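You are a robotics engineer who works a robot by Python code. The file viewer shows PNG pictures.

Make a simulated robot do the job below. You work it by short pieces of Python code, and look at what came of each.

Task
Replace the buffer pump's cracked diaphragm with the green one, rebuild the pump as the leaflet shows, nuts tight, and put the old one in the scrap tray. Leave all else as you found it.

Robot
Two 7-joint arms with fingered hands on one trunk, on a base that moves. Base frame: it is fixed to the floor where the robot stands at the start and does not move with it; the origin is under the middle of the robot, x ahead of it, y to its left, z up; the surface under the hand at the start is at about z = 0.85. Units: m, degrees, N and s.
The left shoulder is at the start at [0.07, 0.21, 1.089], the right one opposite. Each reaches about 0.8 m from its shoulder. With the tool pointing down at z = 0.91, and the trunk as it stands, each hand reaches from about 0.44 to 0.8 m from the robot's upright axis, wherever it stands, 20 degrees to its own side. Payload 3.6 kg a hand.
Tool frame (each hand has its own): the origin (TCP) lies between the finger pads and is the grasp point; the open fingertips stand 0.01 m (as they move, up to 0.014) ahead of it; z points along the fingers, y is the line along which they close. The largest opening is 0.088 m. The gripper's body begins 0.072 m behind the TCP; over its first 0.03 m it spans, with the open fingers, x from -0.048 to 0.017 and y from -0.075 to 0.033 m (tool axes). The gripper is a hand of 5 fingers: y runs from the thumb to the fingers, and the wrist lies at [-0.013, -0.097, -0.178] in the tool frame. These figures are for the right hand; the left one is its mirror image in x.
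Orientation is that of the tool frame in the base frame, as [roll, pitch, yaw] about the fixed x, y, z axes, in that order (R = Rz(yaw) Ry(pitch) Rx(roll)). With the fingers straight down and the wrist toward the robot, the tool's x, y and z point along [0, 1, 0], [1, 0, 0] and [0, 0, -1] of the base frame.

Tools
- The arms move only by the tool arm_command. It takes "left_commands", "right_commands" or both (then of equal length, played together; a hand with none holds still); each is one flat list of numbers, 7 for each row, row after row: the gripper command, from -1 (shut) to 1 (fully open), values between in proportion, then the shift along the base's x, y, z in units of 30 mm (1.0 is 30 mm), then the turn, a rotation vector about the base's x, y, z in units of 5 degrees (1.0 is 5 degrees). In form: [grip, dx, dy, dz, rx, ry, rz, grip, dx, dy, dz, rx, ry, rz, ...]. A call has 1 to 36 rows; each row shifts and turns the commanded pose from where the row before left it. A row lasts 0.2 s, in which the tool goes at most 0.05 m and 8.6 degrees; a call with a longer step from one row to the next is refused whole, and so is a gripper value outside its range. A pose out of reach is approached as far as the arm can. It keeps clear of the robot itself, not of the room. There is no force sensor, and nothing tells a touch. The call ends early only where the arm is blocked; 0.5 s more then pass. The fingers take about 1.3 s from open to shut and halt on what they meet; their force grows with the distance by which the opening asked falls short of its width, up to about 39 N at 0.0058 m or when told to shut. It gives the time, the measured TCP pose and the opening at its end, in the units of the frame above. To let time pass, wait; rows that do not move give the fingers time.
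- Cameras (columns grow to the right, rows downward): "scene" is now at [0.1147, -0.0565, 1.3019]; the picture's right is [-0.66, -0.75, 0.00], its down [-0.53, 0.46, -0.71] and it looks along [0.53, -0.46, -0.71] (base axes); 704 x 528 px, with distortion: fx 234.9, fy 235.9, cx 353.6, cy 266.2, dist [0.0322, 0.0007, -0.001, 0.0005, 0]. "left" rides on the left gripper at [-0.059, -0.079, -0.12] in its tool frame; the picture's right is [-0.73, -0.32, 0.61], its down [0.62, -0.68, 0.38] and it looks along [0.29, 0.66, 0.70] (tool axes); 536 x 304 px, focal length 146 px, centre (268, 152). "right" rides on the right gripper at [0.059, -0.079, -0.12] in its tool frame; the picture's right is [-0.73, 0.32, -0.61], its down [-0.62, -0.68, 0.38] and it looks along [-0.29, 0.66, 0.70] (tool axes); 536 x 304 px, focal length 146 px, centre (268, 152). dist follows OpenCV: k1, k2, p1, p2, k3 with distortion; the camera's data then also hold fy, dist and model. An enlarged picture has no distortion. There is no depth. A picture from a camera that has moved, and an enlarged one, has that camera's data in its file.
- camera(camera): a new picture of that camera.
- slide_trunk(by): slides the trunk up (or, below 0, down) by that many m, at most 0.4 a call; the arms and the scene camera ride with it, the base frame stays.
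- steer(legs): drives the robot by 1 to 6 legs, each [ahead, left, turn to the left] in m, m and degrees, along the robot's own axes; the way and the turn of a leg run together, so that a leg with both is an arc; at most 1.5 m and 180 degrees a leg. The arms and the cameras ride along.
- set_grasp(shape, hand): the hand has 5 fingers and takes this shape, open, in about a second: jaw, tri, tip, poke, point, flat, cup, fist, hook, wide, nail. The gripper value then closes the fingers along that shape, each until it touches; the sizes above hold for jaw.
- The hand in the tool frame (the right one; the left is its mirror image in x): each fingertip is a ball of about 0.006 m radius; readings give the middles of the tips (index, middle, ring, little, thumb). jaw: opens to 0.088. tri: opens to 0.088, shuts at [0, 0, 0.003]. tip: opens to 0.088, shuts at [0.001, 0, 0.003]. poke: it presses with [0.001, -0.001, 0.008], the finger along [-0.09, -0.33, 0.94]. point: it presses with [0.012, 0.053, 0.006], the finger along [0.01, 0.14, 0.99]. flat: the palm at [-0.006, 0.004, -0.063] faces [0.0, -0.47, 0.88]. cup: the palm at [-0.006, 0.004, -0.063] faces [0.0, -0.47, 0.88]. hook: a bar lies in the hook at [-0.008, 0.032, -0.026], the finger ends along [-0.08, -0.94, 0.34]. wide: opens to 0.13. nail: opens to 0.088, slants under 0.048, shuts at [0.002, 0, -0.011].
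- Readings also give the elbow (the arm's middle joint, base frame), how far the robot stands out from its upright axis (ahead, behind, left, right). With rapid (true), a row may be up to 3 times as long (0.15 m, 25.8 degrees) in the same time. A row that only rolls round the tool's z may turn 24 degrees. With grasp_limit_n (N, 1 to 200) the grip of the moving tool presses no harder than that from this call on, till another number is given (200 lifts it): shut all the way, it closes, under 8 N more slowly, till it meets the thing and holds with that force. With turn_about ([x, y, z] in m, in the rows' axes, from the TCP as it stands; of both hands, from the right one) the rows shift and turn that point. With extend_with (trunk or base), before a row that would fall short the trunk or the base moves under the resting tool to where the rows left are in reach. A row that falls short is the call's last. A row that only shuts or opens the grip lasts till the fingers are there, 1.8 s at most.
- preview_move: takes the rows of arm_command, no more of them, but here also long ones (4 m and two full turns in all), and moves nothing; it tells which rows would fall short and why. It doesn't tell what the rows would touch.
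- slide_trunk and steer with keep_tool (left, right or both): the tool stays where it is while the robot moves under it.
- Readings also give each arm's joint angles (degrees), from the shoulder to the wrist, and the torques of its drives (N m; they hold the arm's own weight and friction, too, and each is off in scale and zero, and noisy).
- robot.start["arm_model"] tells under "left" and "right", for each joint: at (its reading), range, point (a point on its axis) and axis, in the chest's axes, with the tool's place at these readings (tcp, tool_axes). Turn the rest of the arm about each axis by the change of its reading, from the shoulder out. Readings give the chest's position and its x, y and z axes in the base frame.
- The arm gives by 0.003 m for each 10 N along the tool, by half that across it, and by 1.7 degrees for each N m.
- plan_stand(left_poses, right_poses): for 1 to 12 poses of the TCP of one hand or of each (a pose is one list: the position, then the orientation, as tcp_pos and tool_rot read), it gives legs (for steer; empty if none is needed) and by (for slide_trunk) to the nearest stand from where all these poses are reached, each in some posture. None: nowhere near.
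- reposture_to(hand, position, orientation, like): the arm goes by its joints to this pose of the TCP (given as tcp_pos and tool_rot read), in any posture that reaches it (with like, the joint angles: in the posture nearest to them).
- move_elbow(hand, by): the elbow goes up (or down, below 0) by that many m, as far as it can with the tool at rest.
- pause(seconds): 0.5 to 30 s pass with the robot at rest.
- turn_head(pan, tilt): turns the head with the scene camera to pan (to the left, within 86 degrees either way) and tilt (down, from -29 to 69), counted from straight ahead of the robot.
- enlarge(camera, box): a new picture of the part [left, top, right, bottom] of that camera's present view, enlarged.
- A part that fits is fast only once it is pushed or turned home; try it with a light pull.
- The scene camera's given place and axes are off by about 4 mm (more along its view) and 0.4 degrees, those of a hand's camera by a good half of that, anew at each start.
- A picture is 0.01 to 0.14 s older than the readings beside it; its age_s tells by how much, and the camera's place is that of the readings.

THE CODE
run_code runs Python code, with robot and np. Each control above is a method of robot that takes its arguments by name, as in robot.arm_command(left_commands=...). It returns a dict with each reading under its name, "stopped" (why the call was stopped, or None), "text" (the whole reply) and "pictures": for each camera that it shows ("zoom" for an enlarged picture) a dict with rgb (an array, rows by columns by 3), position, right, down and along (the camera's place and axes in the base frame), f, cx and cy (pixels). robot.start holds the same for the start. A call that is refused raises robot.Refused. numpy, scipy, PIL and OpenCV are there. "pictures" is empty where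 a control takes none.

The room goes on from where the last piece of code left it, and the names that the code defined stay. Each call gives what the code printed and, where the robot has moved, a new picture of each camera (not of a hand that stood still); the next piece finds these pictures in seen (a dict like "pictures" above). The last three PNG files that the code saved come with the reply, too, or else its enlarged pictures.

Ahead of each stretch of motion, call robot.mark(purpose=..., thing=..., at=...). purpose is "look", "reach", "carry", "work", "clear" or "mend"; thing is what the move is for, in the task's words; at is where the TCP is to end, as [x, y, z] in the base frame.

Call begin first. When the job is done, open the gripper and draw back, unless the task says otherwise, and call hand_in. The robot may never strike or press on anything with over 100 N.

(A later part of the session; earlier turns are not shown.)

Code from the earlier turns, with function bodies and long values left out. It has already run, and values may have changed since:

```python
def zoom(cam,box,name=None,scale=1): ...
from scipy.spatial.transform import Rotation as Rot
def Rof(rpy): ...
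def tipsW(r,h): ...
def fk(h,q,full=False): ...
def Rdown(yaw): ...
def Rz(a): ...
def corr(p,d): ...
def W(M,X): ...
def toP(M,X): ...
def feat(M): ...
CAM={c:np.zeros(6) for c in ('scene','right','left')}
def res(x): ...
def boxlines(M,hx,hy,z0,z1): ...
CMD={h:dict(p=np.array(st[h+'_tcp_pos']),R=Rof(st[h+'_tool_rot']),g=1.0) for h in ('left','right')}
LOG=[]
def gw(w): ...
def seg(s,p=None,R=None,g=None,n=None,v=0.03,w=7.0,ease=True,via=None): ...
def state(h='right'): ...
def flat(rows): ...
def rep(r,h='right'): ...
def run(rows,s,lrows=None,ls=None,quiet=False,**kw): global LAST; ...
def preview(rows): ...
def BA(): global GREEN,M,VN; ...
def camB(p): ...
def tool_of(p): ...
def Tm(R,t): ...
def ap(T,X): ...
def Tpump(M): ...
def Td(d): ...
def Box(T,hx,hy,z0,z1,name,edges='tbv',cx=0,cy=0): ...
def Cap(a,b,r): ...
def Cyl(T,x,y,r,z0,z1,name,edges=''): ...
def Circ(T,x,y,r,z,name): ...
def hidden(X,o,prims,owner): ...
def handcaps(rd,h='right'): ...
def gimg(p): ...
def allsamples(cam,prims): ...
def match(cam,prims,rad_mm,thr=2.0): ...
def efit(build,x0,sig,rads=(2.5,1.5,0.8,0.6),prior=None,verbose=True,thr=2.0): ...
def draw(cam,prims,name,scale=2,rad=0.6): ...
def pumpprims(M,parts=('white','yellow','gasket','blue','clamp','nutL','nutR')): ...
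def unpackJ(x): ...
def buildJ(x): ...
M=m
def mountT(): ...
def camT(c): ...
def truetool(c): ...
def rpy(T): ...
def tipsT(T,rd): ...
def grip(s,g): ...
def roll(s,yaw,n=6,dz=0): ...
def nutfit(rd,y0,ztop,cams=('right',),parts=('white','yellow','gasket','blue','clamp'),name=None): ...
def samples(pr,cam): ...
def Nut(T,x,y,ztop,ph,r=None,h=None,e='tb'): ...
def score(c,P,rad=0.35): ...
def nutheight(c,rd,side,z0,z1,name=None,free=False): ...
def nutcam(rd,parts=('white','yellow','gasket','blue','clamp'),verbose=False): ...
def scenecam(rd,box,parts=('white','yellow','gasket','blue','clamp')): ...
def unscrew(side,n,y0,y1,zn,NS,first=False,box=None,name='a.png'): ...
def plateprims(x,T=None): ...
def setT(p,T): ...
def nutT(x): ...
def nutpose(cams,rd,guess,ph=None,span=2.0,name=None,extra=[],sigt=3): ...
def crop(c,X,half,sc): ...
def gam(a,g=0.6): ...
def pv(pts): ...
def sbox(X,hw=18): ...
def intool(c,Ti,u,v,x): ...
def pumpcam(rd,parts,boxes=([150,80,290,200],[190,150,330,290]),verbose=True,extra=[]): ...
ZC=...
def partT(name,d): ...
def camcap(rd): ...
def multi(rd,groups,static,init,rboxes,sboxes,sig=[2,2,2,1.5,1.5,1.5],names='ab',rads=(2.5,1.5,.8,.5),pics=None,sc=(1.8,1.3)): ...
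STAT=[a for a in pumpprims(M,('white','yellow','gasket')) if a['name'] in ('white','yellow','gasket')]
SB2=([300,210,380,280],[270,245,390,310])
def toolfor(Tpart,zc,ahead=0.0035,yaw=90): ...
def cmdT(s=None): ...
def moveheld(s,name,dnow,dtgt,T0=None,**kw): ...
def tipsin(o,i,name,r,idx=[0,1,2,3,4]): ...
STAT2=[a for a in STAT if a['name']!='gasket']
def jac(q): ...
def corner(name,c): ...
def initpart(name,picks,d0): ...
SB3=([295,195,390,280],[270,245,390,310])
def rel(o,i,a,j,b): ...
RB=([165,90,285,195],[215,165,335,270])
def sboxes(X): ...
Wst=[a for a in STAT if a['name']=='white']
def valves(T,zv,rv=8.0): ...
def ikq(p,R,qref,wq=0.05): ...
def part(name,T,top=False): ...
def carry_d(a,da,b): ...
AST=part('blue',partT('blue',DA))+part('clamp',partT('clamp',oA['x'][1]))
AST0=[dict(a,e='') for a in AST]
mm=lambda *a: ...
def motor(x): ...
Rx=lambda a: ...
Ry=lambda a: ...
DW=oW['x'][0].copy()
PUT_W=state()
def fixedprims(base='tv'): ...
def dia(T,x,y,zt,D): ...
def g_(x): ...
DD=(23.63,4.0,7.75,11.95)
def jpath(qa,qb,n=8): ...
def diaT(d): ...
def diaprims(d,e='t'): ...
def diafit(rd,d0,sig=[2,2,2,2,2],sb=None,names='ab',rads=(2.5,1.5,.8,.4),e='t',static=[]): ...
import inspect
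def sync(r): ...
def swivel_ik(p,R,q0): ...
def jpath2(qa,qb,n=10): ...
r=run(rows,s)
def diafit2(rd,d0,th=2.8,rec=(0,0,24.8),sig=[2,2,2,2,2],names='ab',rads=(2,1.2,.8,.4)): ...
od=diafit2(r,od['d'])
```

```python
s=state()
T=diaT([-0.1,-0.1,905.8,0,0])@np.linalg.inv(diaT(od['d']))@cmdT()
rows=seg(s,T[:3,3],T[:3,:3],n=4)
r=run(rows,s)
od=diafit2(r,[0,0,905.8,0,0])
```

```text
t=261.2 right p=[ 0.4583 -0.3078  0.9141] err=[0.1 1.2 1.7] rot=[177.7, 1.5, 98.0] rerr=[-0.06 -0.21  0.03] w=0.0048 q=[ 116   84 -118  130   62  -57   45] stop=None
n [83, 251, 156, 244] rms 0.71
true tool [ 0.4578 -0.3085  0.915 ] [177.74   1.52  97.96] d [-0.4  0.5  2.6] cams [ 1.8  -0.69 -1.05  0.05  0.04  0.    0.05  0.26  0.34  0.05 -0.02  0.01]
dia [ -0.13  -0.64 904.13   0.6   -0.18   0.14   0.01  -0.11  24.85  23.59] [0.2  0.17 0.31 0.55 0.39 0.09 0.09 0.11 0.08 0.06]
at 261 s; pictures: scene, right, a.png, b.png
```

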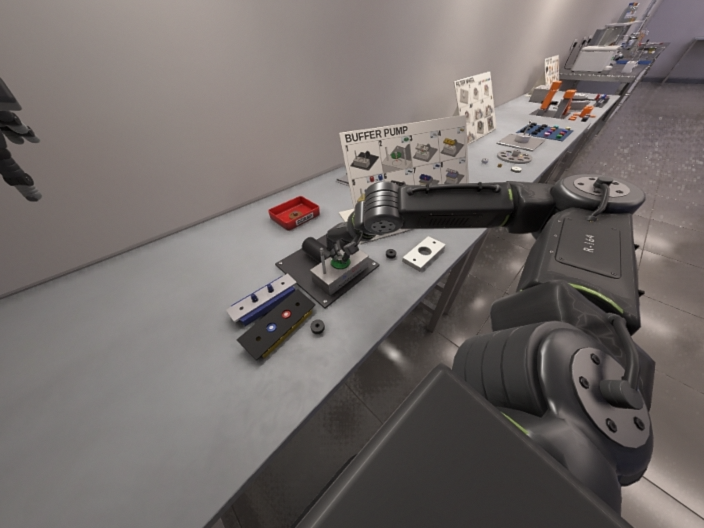

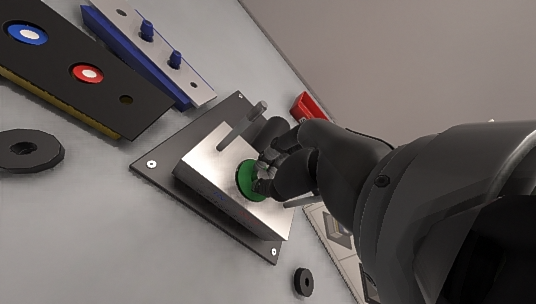

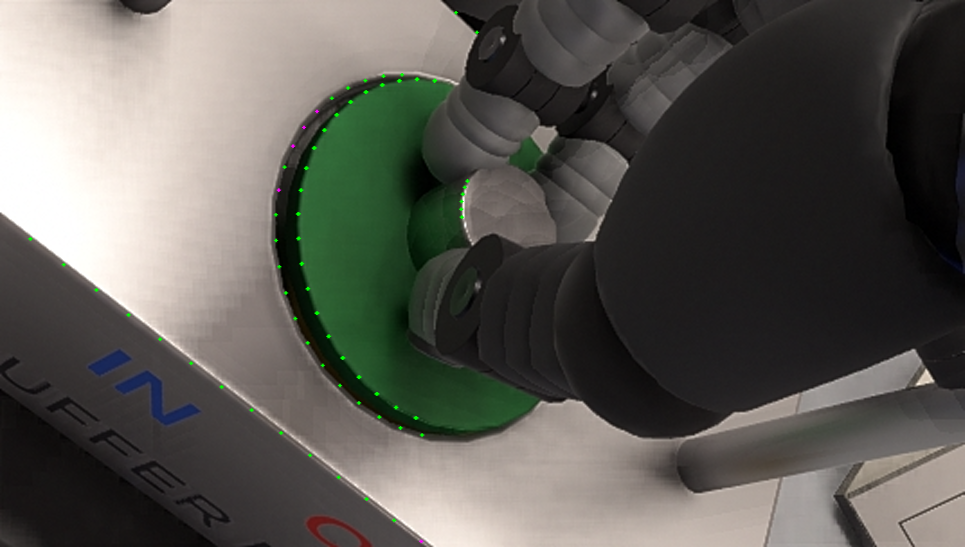

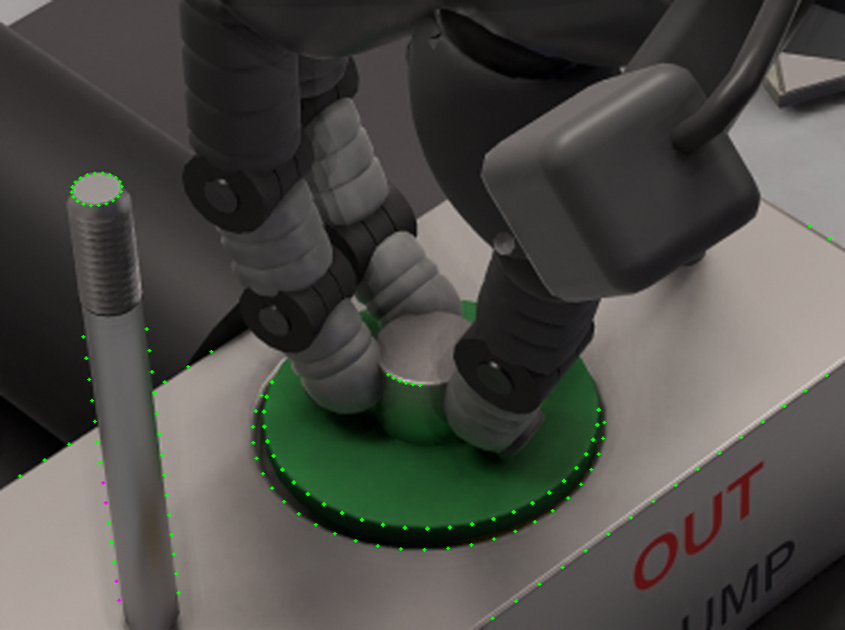

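```python
s=state()
r=run(seg(s,s['p']+[0,0.0003,-0.003],n=2),s)
od=diafit2(r,[0,-0.3,901.6,0,0],th=2.9,names='b')
assert od['d'][2]<902.4
robot.mark(purpose='clear',thing='green diaphragm',at=[0.4597,-0.3072,1.03])
s=state()
rows=grip(s,gw(0.030))
rows+=seg(s,[0.4595,-0.3075,1.035],Rdown(98),n=6)
r=run(rows,s)
ps=zoom('scene',[312,232,368,282],'a.png')
od=diafit2(r,[0,0,901.6,0,0],th=2.9,names='b')
```

```text
t=261.9 right p=[ 0.4592 -0.307   0.9122] err=[1.  1.7 2.8] rot=[177.7, 1.6, 97.9] rerr=[-0.16 -0.22 -0.07] w=0.0048 q=[ 116   84 -118  130   62  -57   46] stop=None
n [43, 207, 105, 192] rms 0.74
true tool [ 0.4583 -0.3079  0.9126] [177.64   1.59  97.99] d [0.1 0.8 3.2] cams [ 1.4  -0.19 -0.6   0.04  0.03 -0.01 -0.07  0.28  0.18  0.05 -0.01  0.01]
dia [  0.5   -0.37 901.54  -0.05   0.08   2.9   -0.03  -0.04  24.64  23.63] [0.6  0.56 0.64 1.9  1.55 0.5  0.08 0.1  0.07 0.3 ]
t=264.8 right p=[ 0.46   -0.3054  1.0368] err=[0.5 2.1 1.8] rot=[179.9, 0.2, 97.9] rerr=[-0.18 -0.13 -0.1 ] w=0.0297 q=[ 130   79 -109  123   85  -73   37] stop=None
n [145, 332, 216, 358] rms 0.7
true tool [ 0.4598 -0.3054  1.0365] [179.88   0.19  97.99] d [0.3 2.1 1.5] cams [-0.7  -0.08 -1.04  0.01 -0.01 -0.04  0.14  0.46 -0.09  0.06 -0.04 -0.  ]
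dia [  0.56  -0.32 901.48   0.23   0.45   2.9    0.12  -0.04  24.72  23.62] [0.15 0.15 0.17 0.48 0.46 0.5  0.07 0.07 0.04 0.07]
at 265 s; pictures: scene, right, a.png, b.png
```

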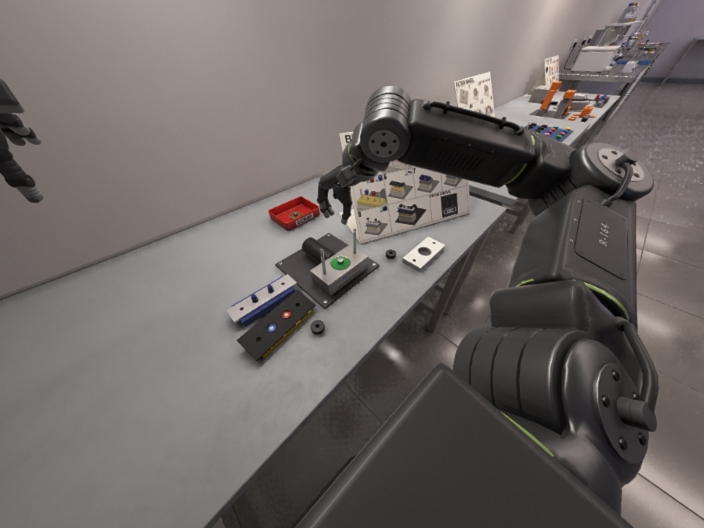

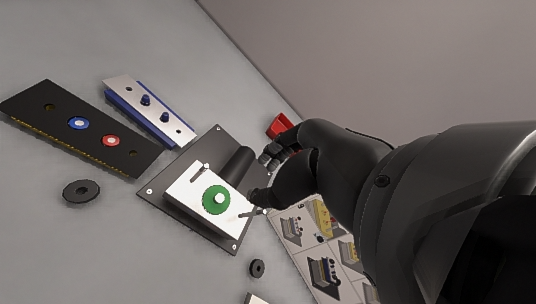

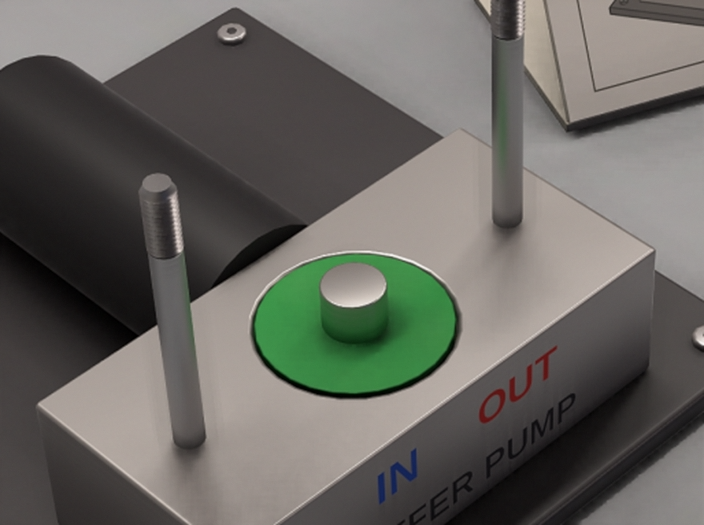

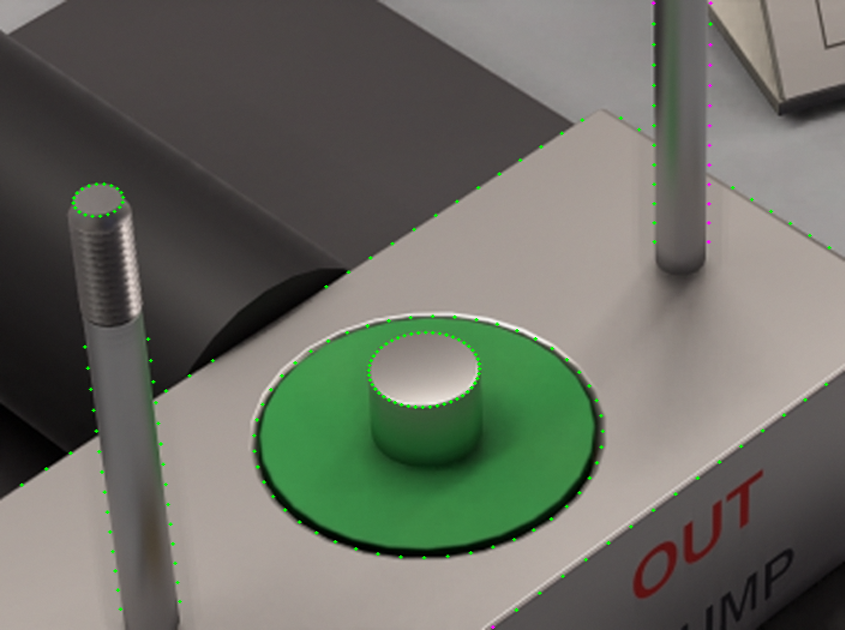

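```python
print(DW,PUT_W)
TW=partT('white',DW);pW,RW=toolfor(TW,ZC['white']());print(pW,rpy(Tm(RW,pW)),ZC['white']())
s=state();rows=seg(s,pW+[0,0,0.06],RW,via=[[0.42,-0.45,1.04]])+seg(s,pW)
print(robot.preview_move(right_commands=flat(rows))['text'][:700])
q0=np.array(r['right_joint angles']);CH=np.array(r['chest position'])
for ph in ([0.372,-0.53,0.97],[0.378,-0.51,0.99],[0.367,-0.537,0.94]):
    qb,e=ikq(ph,RW,[-46,71,74,110,88,-78,-4]);print(qb.round(),e);jpath2(q0,qb,8)
```

```text
[-111.2309 -222.3541  -49.6961   -0.3316   -0.267     0.6168] {'p': array([ 0.3651, -0.5346,  0.8642]), 'R': array([[-0.0877,  0.9961, -0.0029],
       [ 0.995 ,  0.0875, -0.0489],
       [-0.0485, -0.0072, -0.9988]]), 'g': -0.09090909090909083}
[ 0.3673 -0.5385  0.8633] [179.73   0.33  95.37] 909.4801990064818
every row is in reach
right fingertips at the last pose, as now bent (base frame): [[0.387, -0.528, 0.862], [0.388, -0.542, 0.862], [0.362, -0.558, 0.912], [0.362, -0.568, 0.917], [0.346, -0.539, 0.861]]
[-48.  68.  72. 107.  87. -78.  -9.] 6.180259941405095e-05
  tcp [ 0.458 -0.302  1.04 ] tilt 0 elbow [ 0.142 -0.505  1.144] wrist [ 0.363 -0.327  1.217]
  tcp [ 0.467 -0.289  1.035] tilt 0 elbow [ 0.159 -0.502  1.127] wrist [ 0.375 -0.325  1.212]
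  tcp [ 0.474 -0.283  1.027] tilt 2 elbow [ 0.169 -0.501  1.101] wrist [ 0.385 -0.332  1.203]
  tcp [ 0.478 -0.289  1.016] tilt 5 elbow [ 0.168 -0.5    1.072] wrist [ 0.391 -0.351  1.189]
  tcp [ 0.477 -0.312  1.002] tilt 8 elbow [ 0.154 -0.501  1.043] wrist [ 0.389 -0.383  1.17 ]
  tcp [ 0.468 -0.352  0.985] tilt 10 elbow [ 0.127 -0.502  1.019] wrist [ 0.377 -0.424  1.151]
  tcp [ 0.447 -0.406  0.969] tilt 9 elbow [ 0.091 -0.503  1.007] wrist [ 0.352 -0.471  1.136]
  tcp [ 0.414 -0.468  0.961] tilt 6 elbow [ 0.051 -0.504  1.011] wrist [ 0.316 -0.515  1.132]
  tcp [ 0.372 -0.53   0.97 ] tilt 0 elbow [ 0.012 -0.504  1.031] wrist [ 0.276 -0.551  1.147]
[-52.  71.  76. 110.  88. -78.  -4.] 0.00016351818096410555
  tcp [ 0.458 -0.302  1.04 ] tilt 0 elbow [ 0.142 -0.505  1.144] wrist [ 0.363 -0.327  1.217]
  tcp [ 0.465 -0.288  1.035] tilt 1 elbow [ 0.158 -0.503  1.126] wrist [ 0.374 -0.325  1.212]
  tcp [ 0.471 -0.283  1.027] tilt 3 elbow [ 0.165 -0.502  1.101] wrist [ 0.382 -0.333  1.203]
  tcp [ 0.472 -0.29   1.017] tilt 6 elbow [ 0.162 -0.502  1.073] wrist [ 0.385 -0.353  1.19 ]
  tcp [ 0.47  -0.313  1.005] tilt 9 elbow [ 0.147 -0.503  1.046] wrist [ 0.382 -0.383  1.174]
  tcp [ 0.46  -0.352  0.992] tilt 10 elbow [ 0.121 -0.505  1.026] wrist [ 0.369 -0.422  1.159]
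  tcp [ 0.441 -0.401  0.98 ] tilt 9 elbow [ 0.087 -0.506  1.018] wrist [ 0.346 -0.463  1.149]
  tcp [ 0.412 -0.457  0.978] tilt 6 elbow [ 0.05  -0.508  1.024] wrist [ 0.314 -0.502  1.15 ]
  tcp [ 0.378 -0.51   0.99 ] tilt 0 elbow [ 0.017 -0.508  1.045] wrist [ 0.282 -0.531  1.167]
[-49.  66.  68. 107.  86. -74. -11.] 0.00010683029976915689
  tcp [ 0.458 -0.302  1.04 ] tilt 0 elbow [ 0.142 -0.505  1.144] wrist [ 0.363 -0.327  1.217]
  tcp [ 0.469 -0.286  1.033] tilt 0 elbow [ 0.161 -0.502  1.127] wrist [ 0.377 -0.323  1.21 ]
  tcp [ 0.477 -0.277  1.022] tilt 2 elbow [ 0.172 -0.5    1.1  ] wrist [ 0.389 -0.328  1.198]
  tcp [ 0.482 -0.281  1.008] tilt 5 elbow [ 0.172 -0.498  1.068] wrist [ 0.396 -0.346  1.18 ]
  tcp [ 0.482 -0.302  0.99 ] tilt 9 elbow [ 0.158 -0.498  1.036] wrist [ 0.396 -0.377  1.157]
  tcp [ 0.473 -0.342  0.968] tilt 11 elbow [ 0.13  -0.499  1.01 ] wrist [ 0.384 -0.42   1.132]
  tcp [ 0.452 -0.4    0.947] tilt 10 elbow [ 0.09  -0.499  0.996] wrist [ 0.357 -0.469  1.112]
  tcp [ 0.415 -0.467  0.934] tilt 7 elbow [ 0.044 -0.5    0.999] wrist [ 0.317 -0.518  1.104]
  tcp [ 0.367 -0.537  0.94 ] tilt 0 elbow [ 0.001 -0.499  1.021] wrist [ 0.271 -0.558  1.117]
at 265 s; pictures: scene
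```

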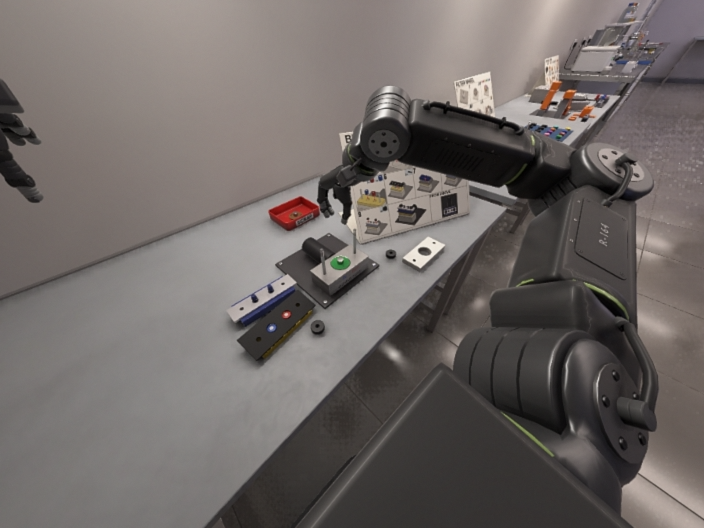

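```python
def pv2(pts):
    s=state();rows=[]
    for p,yaw in pts:
        R=Rdown(yaw);rv=np.degrees(Rot.from_matrix(R@s['R'].T).as_rotvec())/5
        rows.append([s['g'],*((np.array(p)-s['p'])/0.03),*rv]);s['p']=np.array(p,float);s['R']=R
    print(len(rows),robot.preview_move(right_commands=flat(rows))['text'].split('right fingertips')[0].strip())
H=[0.4597,-0.3075,1.0]
pv2([([0.40,-0.48,1.0],95),(pW+[0,0,0.05],95),(pW,95),(pW+[0,0,0.05],95),([0.42,-0.45,1.0],95),(H,95),([0.46,-0.3075,0.914],95),(H,95),([0.43,-0.2,1.0],100),([0.429,-0.115,0.93],102),([0.429,-0.115,0.86],102),([0.429,-0.115,0.93],102),([0.513,-0.121,0.93],93),([0.513,-0.121,0.86],93),([0.5,-0.15,1.0],93),(H,95)])
pv2([([0.43,-0.45,1.0],141),([0.425,-0.462,0.865],141),([0.425,-0.462,1.0],141),([0.464,-0.359,1.0],141),([0.464,-0.359,0.975],141),([0.464,-0.359,0.975],90),([0.464,-0.359,0.975],34),([0.464,-0.359,0.975],90),([0.464,-0.359,1.02],130)])
pv2([([0.40,-0.2,1.0],140),([0.378,-0.172,0.865],155),([0.378,-0.172,1.0],155),([0.4555,-0.2562,1.0],155),([0.4555,-0.2562,0.975],155),([0.4555,-0.2562,0.975],100),([0.4555,-0.2562,0.975],48),([0.4555,-0.2562,0.975],100),([0.4555,-0.2562,1.02],130)])
q=q0
for p,y in [([0.40,-0.48,1.0],95),(pW+[0,0,0.05],95),(pW,95)]:
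    q,e=ikq(p,Rdown(y),q);print(q.round(),round(e,2),(fk('right',q,True)[2][3]+CH).round(3))
```

```text
16 every row is in reach
9 right hand would fall short: row 7, 8 (row 7: joint 3, 6 at its end (1 is at the shoulder); short by 0.002 m and 12.0 degrees; another posture of the arm reaches the last pose; with extend_with the robot looks for a place from which the rows are in reach)
9 every row is in reach
[ 129.  104. -106.  112.   87.  -77.    4.] 0.0 [ 0.037 -0.513  1.059]
[ 127.  115. -113.  107.   86.  -68.  -12.] 0.0 [-0.007 -0.499  1.025]
[ 126.  116. -121.  106.   84.  -60.  -14.] 0.0 [-0.013 -0.495  1.017]
at 265 s; pictures: scene
```

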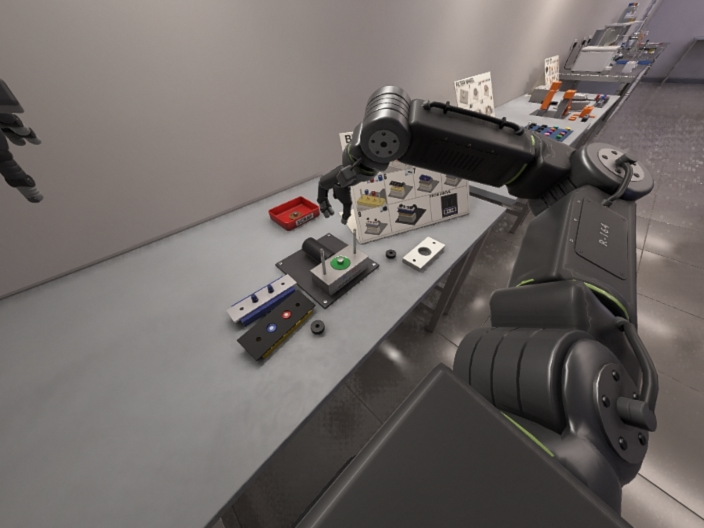

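```python
pW2=pW+TW[:3,:3]@[0,0.0025,0];RW=Rdown(95.4)
robot.mark(purpose='reach',thing='white plate',at=pW2.round(4).tolist())
s=state();s['g']=gw(0.068)
rows=seg(s,pW2+[0,0,0.028],RW,v=0.035,via=[[0.42,-0.43,1.05],[0.368,-0.535,0.99]])
P=CMD['right']['p']+np.cumsum(np.array(rows)[:,1:4]*0.03,0);print(P.round(3).tolist())
print(robot.preview_move(right_commands=flat(rows))['text'][:60])
r=run(rows,s,grasp_limit_n=200)
print(RB,SB2,SB3,[a['name'] for a in Wst],[a['name'] for a in STAT],[a['name'] for a in STAT2],[a['name'] for a in AST],[a['name'] for a in AST0])
oW=multi(r,[['white']],[],[DW],RB,sboxes(pW),sig=[2,2,.3,.1,.1,1.5]);tipsin(oW,0,'white',r)
```

```text
[[0.455, -0.321, 1.036], [0.448, -0.341, 1.037], [0.439, -0.366, 1.036], [0.429, -0.394, 1.033], [0.417, -0.424, 1.025], [0.404, -0.454, 1.013], [0.393, -0.482, 0.996], [0.382, -0.505, 0.975], [0.374, -0.521, 0.95], [0.37, -0.531, 0.926], [0.368, -0.535, 0.906], [0.367, -0.536, 0.891]]
every row is in reach
right fingertips at the last pose, as 
t=267.7 right p=[ 0.3679 -0.5358  0.8911] err=[ 0.8  0.2 -0.2] rot=[179.8, -0.1, 95.5] rerr=[ 0.12 -0.19  0.1 ] w=0.0696 q=[ 112  114 -108  108   90  -58  -12] stop=None
([165, 90, 285, 195], [215, 165, 335, 270]) ([300, 210, 380, 280], [270, 245, 390, 310]) ([295, 195, 390, 280], [270, 245, 390, 310]) ['white'] ['white', 'yellow', 'gasket'] ['white', 'yellow'] ['blue', 'nip', 'niptop', 'nip', 'niptop', 'clamp', 'hole', 'hole'] ['blue', 'nip', 'niptop', 'nip', 'niptop', 'clamp', 'hole', 'hole']
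n [58, 35, 117, 268] rms 0.69
true tool [ 0.3691 -0.5349  0.8912] [179.94  -0.12  95.56] d [ 2.   1.1 -0.1] cams [-0.79 -1.78  1.14  0.08 -0.03 -0.01 -0.09  0.03 -0.    0.03 -0.01  0.01]
['white'] [-111.15 -221.9   -49.61   -0.29   -0.3     0.29] sd [0.21 0.31 0.26 0.09 0.09 0.1 ]
tips in white [[41.8, 9.8, 27.1], [42.0, -3.8, 28.7], [-4.9, -18.7, 78.2], [-5.0, -28.0, 82.8], [-39.0, 3.2, 28.1]]
at 268 s; pictures: scene, right, a.png, b.png
```

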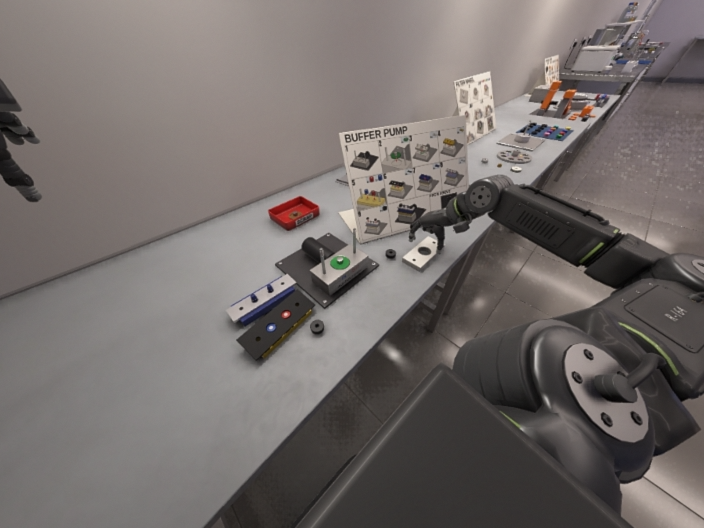

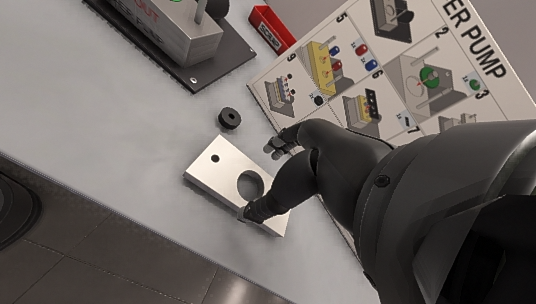

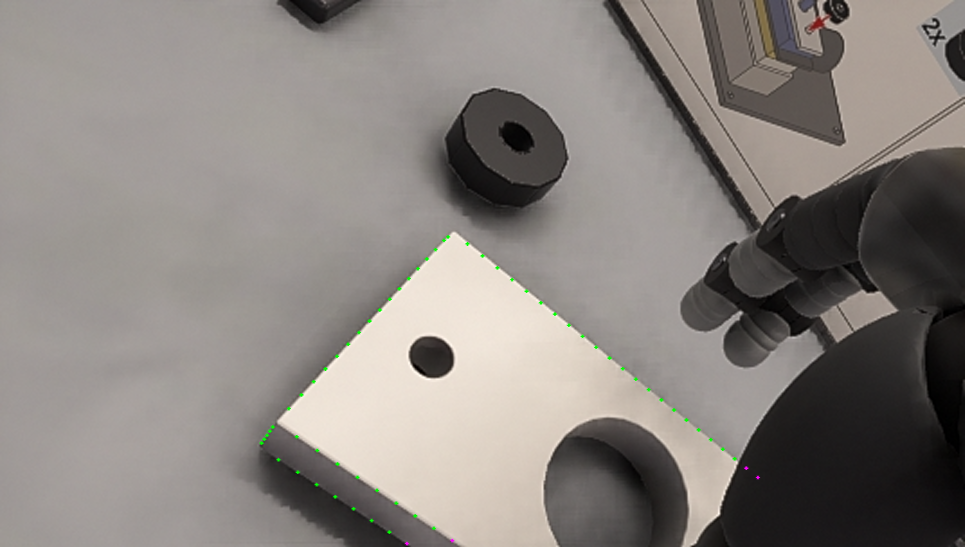

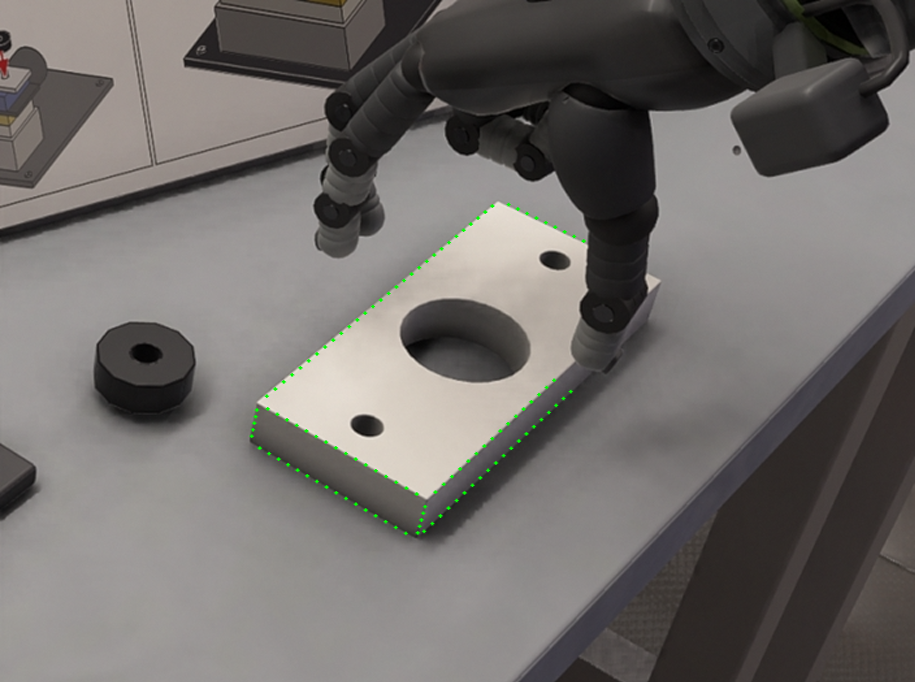

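```python
s=state()
rows=seg(s,s['p']+[-0.0012,-0.0012,-0.0272],Rdown(95.1),n=4)
rows+=grip(s,gw(0.040))
r=run(rows,s)
robot.mark(purpose='carry',thing='white plate onto the studs',at=[0.4597,-0.3055,0.914])
s=state()
r=run(seg(s,s['p']+[0,0,0.03],n=3),s)
oW=multi(r,[['white']],[],[oW['x'][0]+[0,0,29,0,0,0]],RB,sboxes(pW+[0,0,0.03]),sig=[2,2,2,3,3,2],rads=(5,3,1.5,.8,.5));tipsin(oW,0,'white',r)
```

```text
t=270.2 right p=[ 0.3661 -0.5349  0.866 ] err=[0.2 2.3 1.9] rot=[180.0, -0.3, 95.2] rerr=[0.3  0.03 0.1 ] w=0.0397 q=[ 110  114 -112  107   89  -54  -12] stop=None
t=271.4 right p=[ 0.3647 -0.5357  0.8957] err=[-1.2  1.5  1.6] rot=[180.0, -0.3, 95.2] rerr=[0.3  0.03 0.1 ] w=0.0384 q=[ 110  114 -106  108   90  -58  -11] stop=None
n [70, 24, 82, 269] rms 0.68
true tool [ 0.3682 -0.5348  0.8954] [179.9   -0.17  95.05] d [2.4 2.4 1.3] cams [-0.33 -1.03  0.29  0.04  0.    0.    0.1  -0.01  0.14  0.02 -0.03  0.01]
['white'] [-110.57 -221.83  -19.71    1.14   -0.89    1.58] sd [0.28 0.48 0.48 0.2  0.22 0.13]
tips in white [[31.9, 9.0, 1.8], [31.5, -4.3, 2.1], [-3.0, -17.1, 60.8], [-3.8, -26.6, 65.0], [-32.2, 2.8, 2.9]]
at 271 s; pictures: scene, right, a.png, b.png
```

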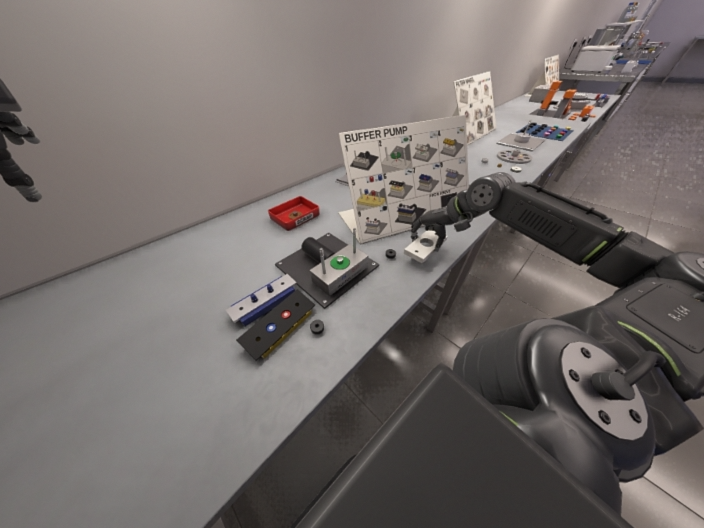

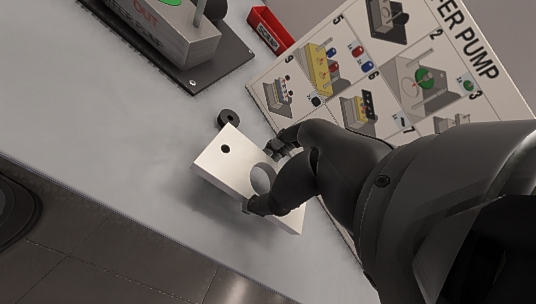

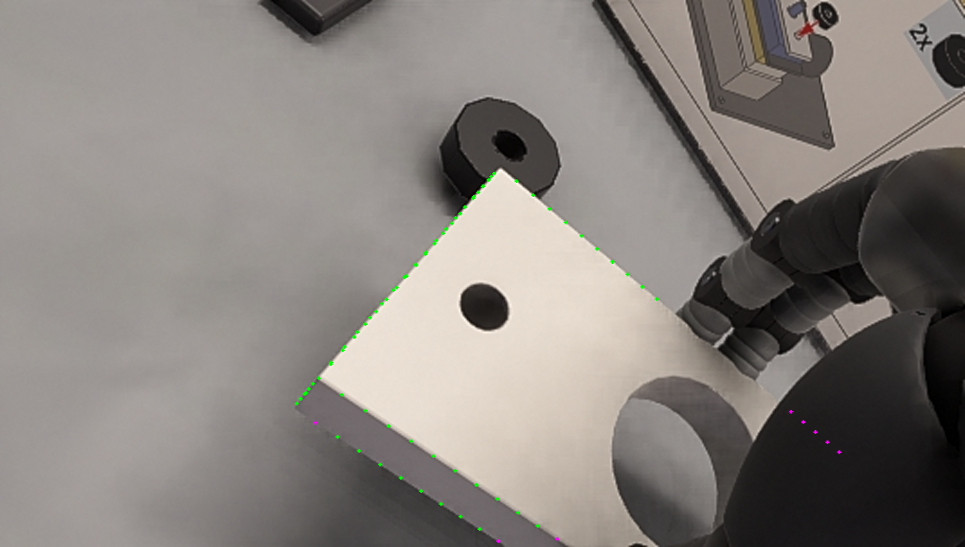

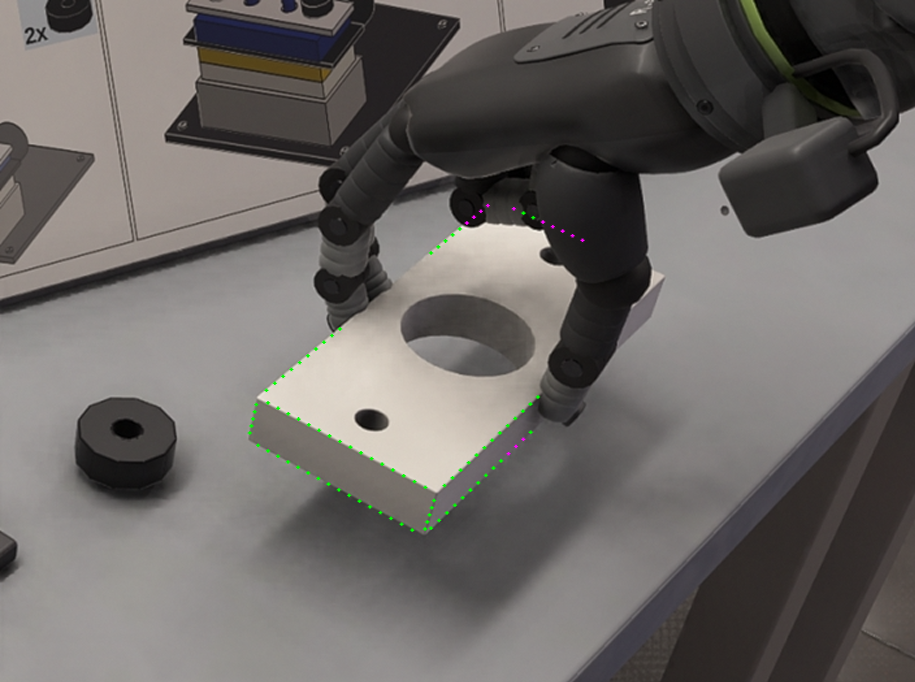

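```python
def prows(rows,p0=None):
    P=(CMD['right']['p'] if p0 is None else p0)+np.cumsum(np.array(rows)[:,1:4]*0.03,0);print(P.round(3).tolist())
s=state()
rows=moveheld(s,'white',oW['x'][0],[0,0,83,0,0,0],v=0.035,via=[[0.37,-0.525,1.02],[0.42,-0.44,1.025]])
prows(rows)
print(robot.preview_move(right_commands=flat(rows))['text'][:60])
```

```text
[[0.367, -0.535, 0.908], [0.368, -0.531, 0.929], [0.373, -0.523, 0.953], [0.38, -0.507, 0.977], [0.392, -0.483, 0.996], [0.405, -0.454, 1.007], [0.418, -0.423, 1.011], [0.43, -0.393, 1.01], [0.44, -0.364, 1.007], [0.448, -0.34, 1.003], [0.454, -0.32, 1.0], [0.458, -0.307, 0.997]]
every row is in reach
right fingertips at the last pose, as
at 271 s; pictures: scene
```

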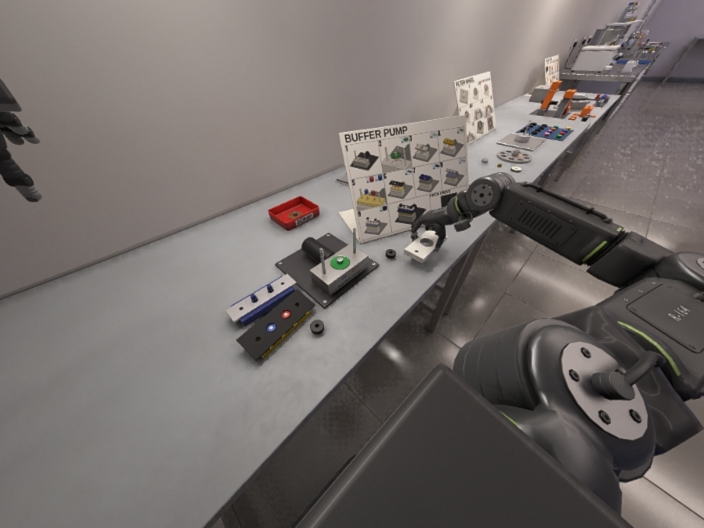

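```python
r=run(rows,s)
oW=multi(r,[['white']],[],[[0,0,83,0,0,0]],RB,SB3,sig=[2,2,2,2,2,2],rads=(5,3,1.5,.8,.5));tipsin(oW,0,'white',r)
```

```text
t=274.4 right p=[ 0.4583 -0.3073  0.9968] err=[ 0.6 -0.5  0. ] rot=[-179.2, 1.2, 93.8] rerr=[-0.04 -0.08  0.27] w=0.0456 q=[101  81 -85 126  75 -76  43] stop=None
n [143, 77, 253, 274] rms 0.63
true tool [ 0.4582 -0.3074  0.9979] [-179.28    1.34   93.76] d [ 0.5 -0.6  1.1] cams [ 0.24 -0.36 -0.2  -0.05  0.   -0.08  0.19 -0.15 -0.01  0.01 -0.05  0.04]
['white'] [-2.89 -2.34 82.48  2.25  0.1  -2.21] sd [0.18 0.13 0.2  0.09 0.13 0.08]
tips in white [[32.2, 10.1, 1.9], [32.9, -3.5, 2.4], [-1.3, -15.0, 63.5], [-0.9, -23.5, 68.2], [-32.4, 3.6, 3.1]]
at 274 s; pictures: scene, right, a.png, b.png
```

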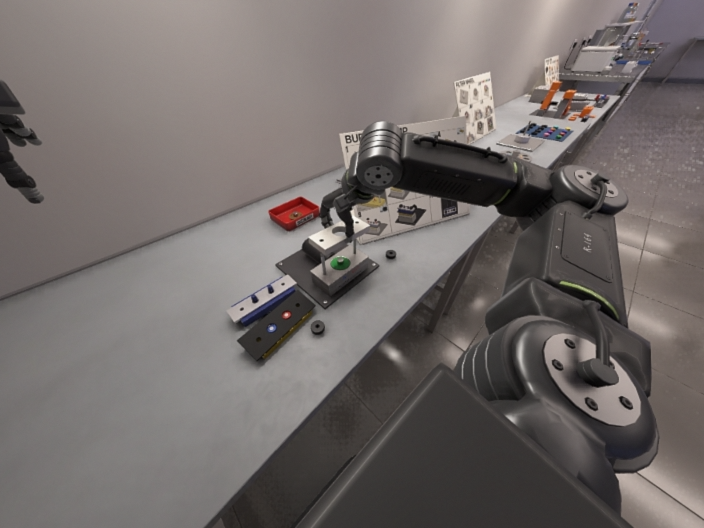

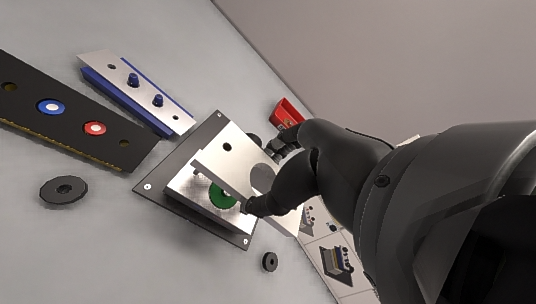

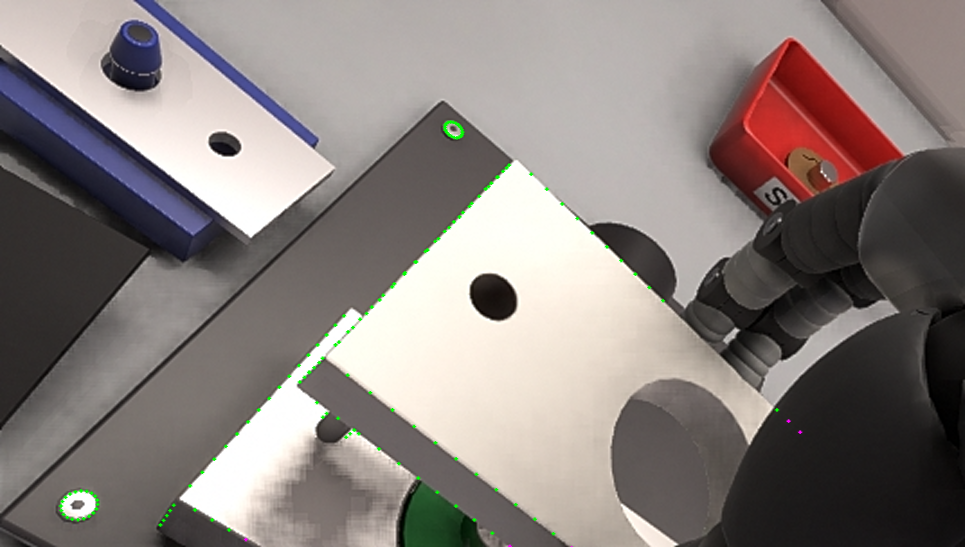

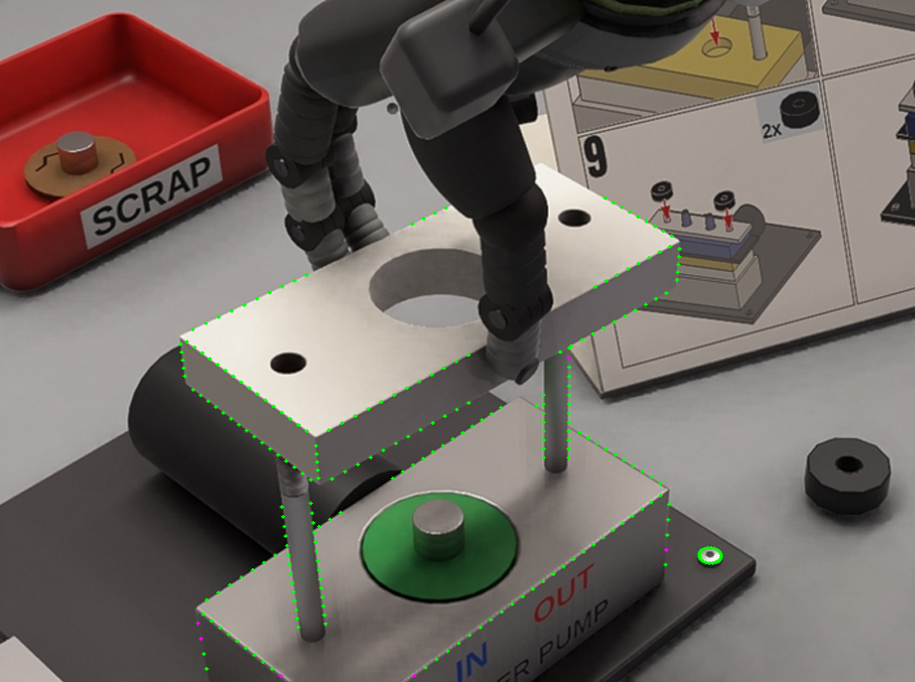

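```python
s=state()
rows=moveheld(s,'white',oW['x'][0],[0,0,78,0,0,0],n=3)
r=run(rows,s)
oW=multi(r,[['white']],[],[[0,0,78,0,0,0]],RB,SB3,sig=[2,2,2,2,2,2],rads=(3,1.5,.8,.5));tipsin(oW,0,'white',r)
def holes(name,d,zb):
    T=np.linalg.inv(Tpump(M))@partT(name,d);return (ap(T,np.array([[0,M['s'],zb],[0,-M['s'],zb]])/1000)*1000-[[0,M['s'],0],[0,-M['s'],0]]).round(2).tolist()
print(holes('white',oW['x'][0],M['zb']))
```

```text
t=275.6 right p=[ 0.4603 -0.3029  0.9925] err=[0.  1.1 0.3] rot=[-179.1, 3.3, 95.9] rerr=[0.09 0.13 0.15] w=0.0426 q=[100  80 -85 127  74 -76  42] stop=None
n [144, 75, 245, 272] rms 0.63
true tool [ 0.4597 -0.303   0.9943] [-179.07    3.31   95.84] d [-0.6  1.1  2.1] cams [-0.26 -0.33  1.14  0.    0.03 -0.02  0.14 -0.3  -0.01 -0.   -0.04  0.04]
['white'] [-0.73  1.26 78.72 -0.1   0.35  0.34] sd [0.17 0.12 0.2  0.1  0.13 0.08]
tips in white [[32.0, 10.2, 2.2], [32.6, -3.4, 2.6], [-1.7, -14.9, 63.6], [-1.4, -23.4, 68.3], [-33.1, 3.5, 3.3]]
[[-1.08, 1.24, 980.23], [-0.47, 1.24, 980.41]]
at 276 s; pictures: scene, right, a.png, b.png
```

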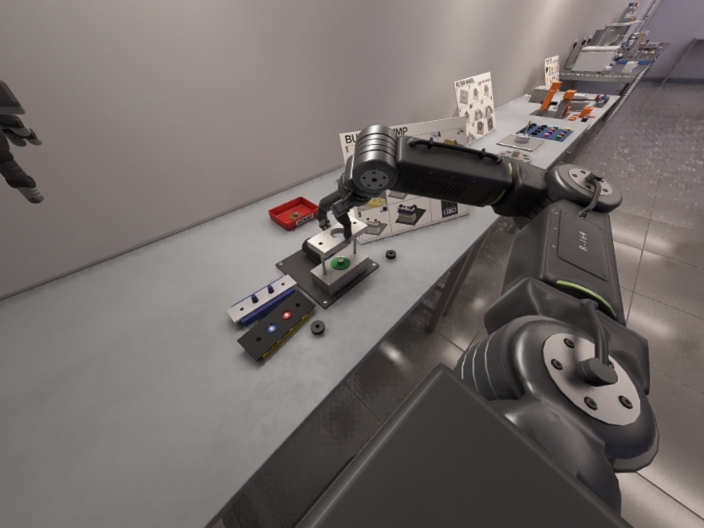

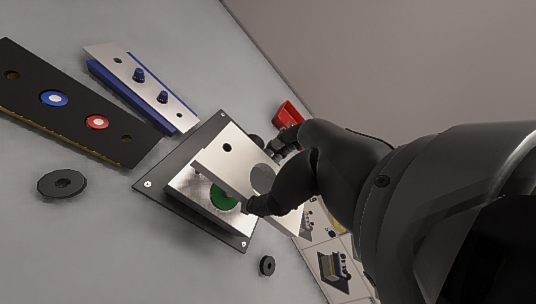

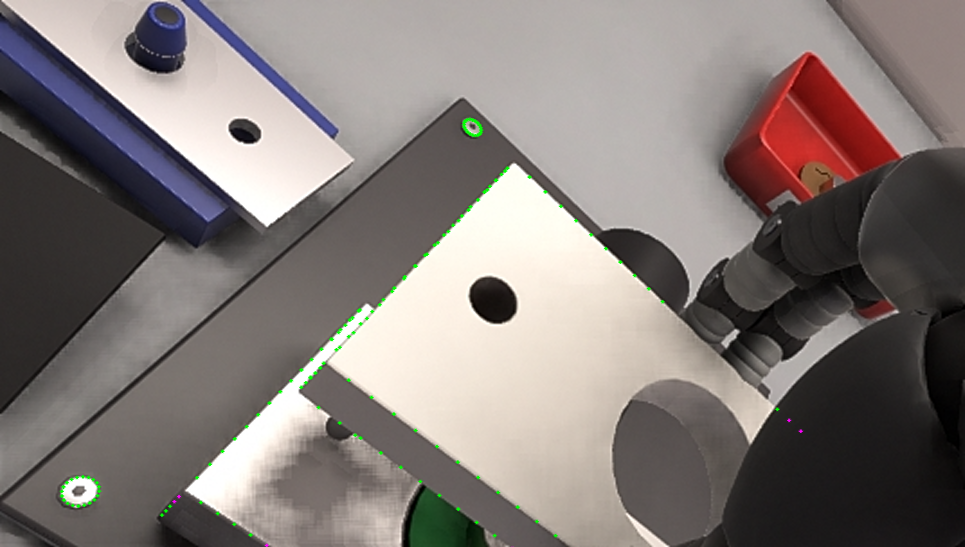

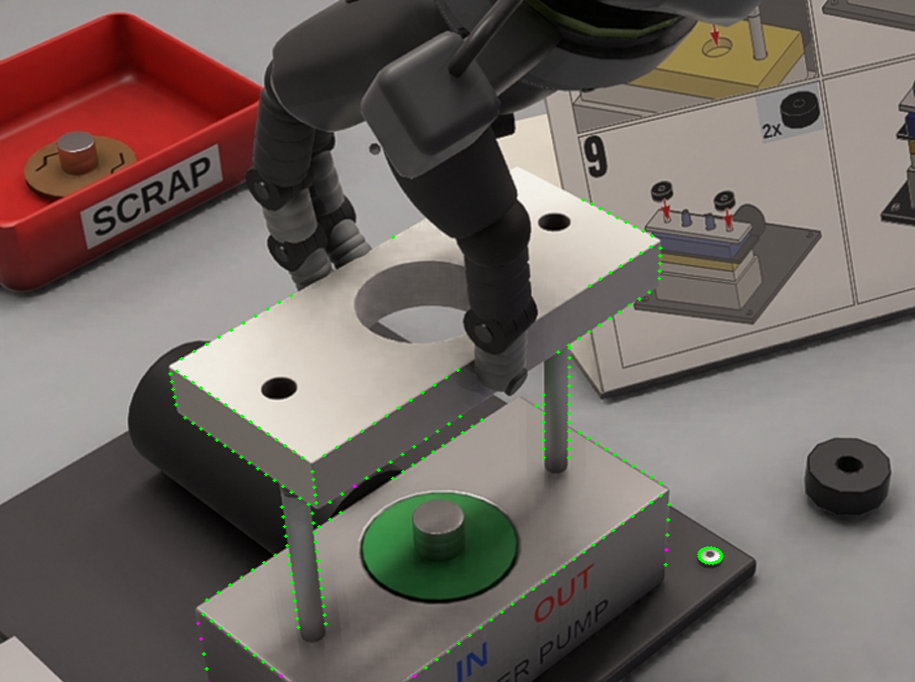

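```python
s=state()
rows=moveheld(s,'white',oW['x'][0],[0,0.1,77.2,0,0,0],n=1)
rows+=seg(s,s['p']+[0,0,-0.0055],n=3,ease=False)
r=run(rows,s)
oW=multi(r,[['white']],[],[[0,0,72,0,0,0]],RB,SB3,sig=[2,2,2,2,2,2],rads=(4,2.5,1.5,.8,.5));tipsin(oW,0,'white',r)
print(holes('white',oW['x'][0],M['zb']))
```

```text
t=277.0 right p=[ 0.4611 -0.3027  0.9868] err=[0.  2.4 1.6] rot=[-179.4, 3.6, 95.3] rerr=[-0.31  0.15 -0.09] w=0.0499 q=[100  80 -86 127  72 -75  43] stop=None
n [136, 74, 229, 264] rms 0.63
true tool [ 0.4609 -0.3029  0.9872] [-179.4     3.6    95.33] d [-0.2  2.2  2. ] cams [ 0.85 -0.69  0.25 -0.03  0.05 -0.06  0.11 -0.29 -0.18  0.   -0.04  0.05]
['white'] [-0.17  1.17 71.72 -0.91  0.23  0.07] sd [0.17 0.12 0.2  0.09 0.14 0.08]
tips in white [[32.6, 10.5, 2.4], [33.2, -3.5, 2.7], [-1.4, -15.5, 63.4], [-1.1, -24.1, 68.0], [-33.4, 2.9, 3.8]]
[[-0.27, 1.04, 972.51], [-0.13, 1.05, 974.14]]
at 277 s; pictures: scene, right, a.png, b.png
```

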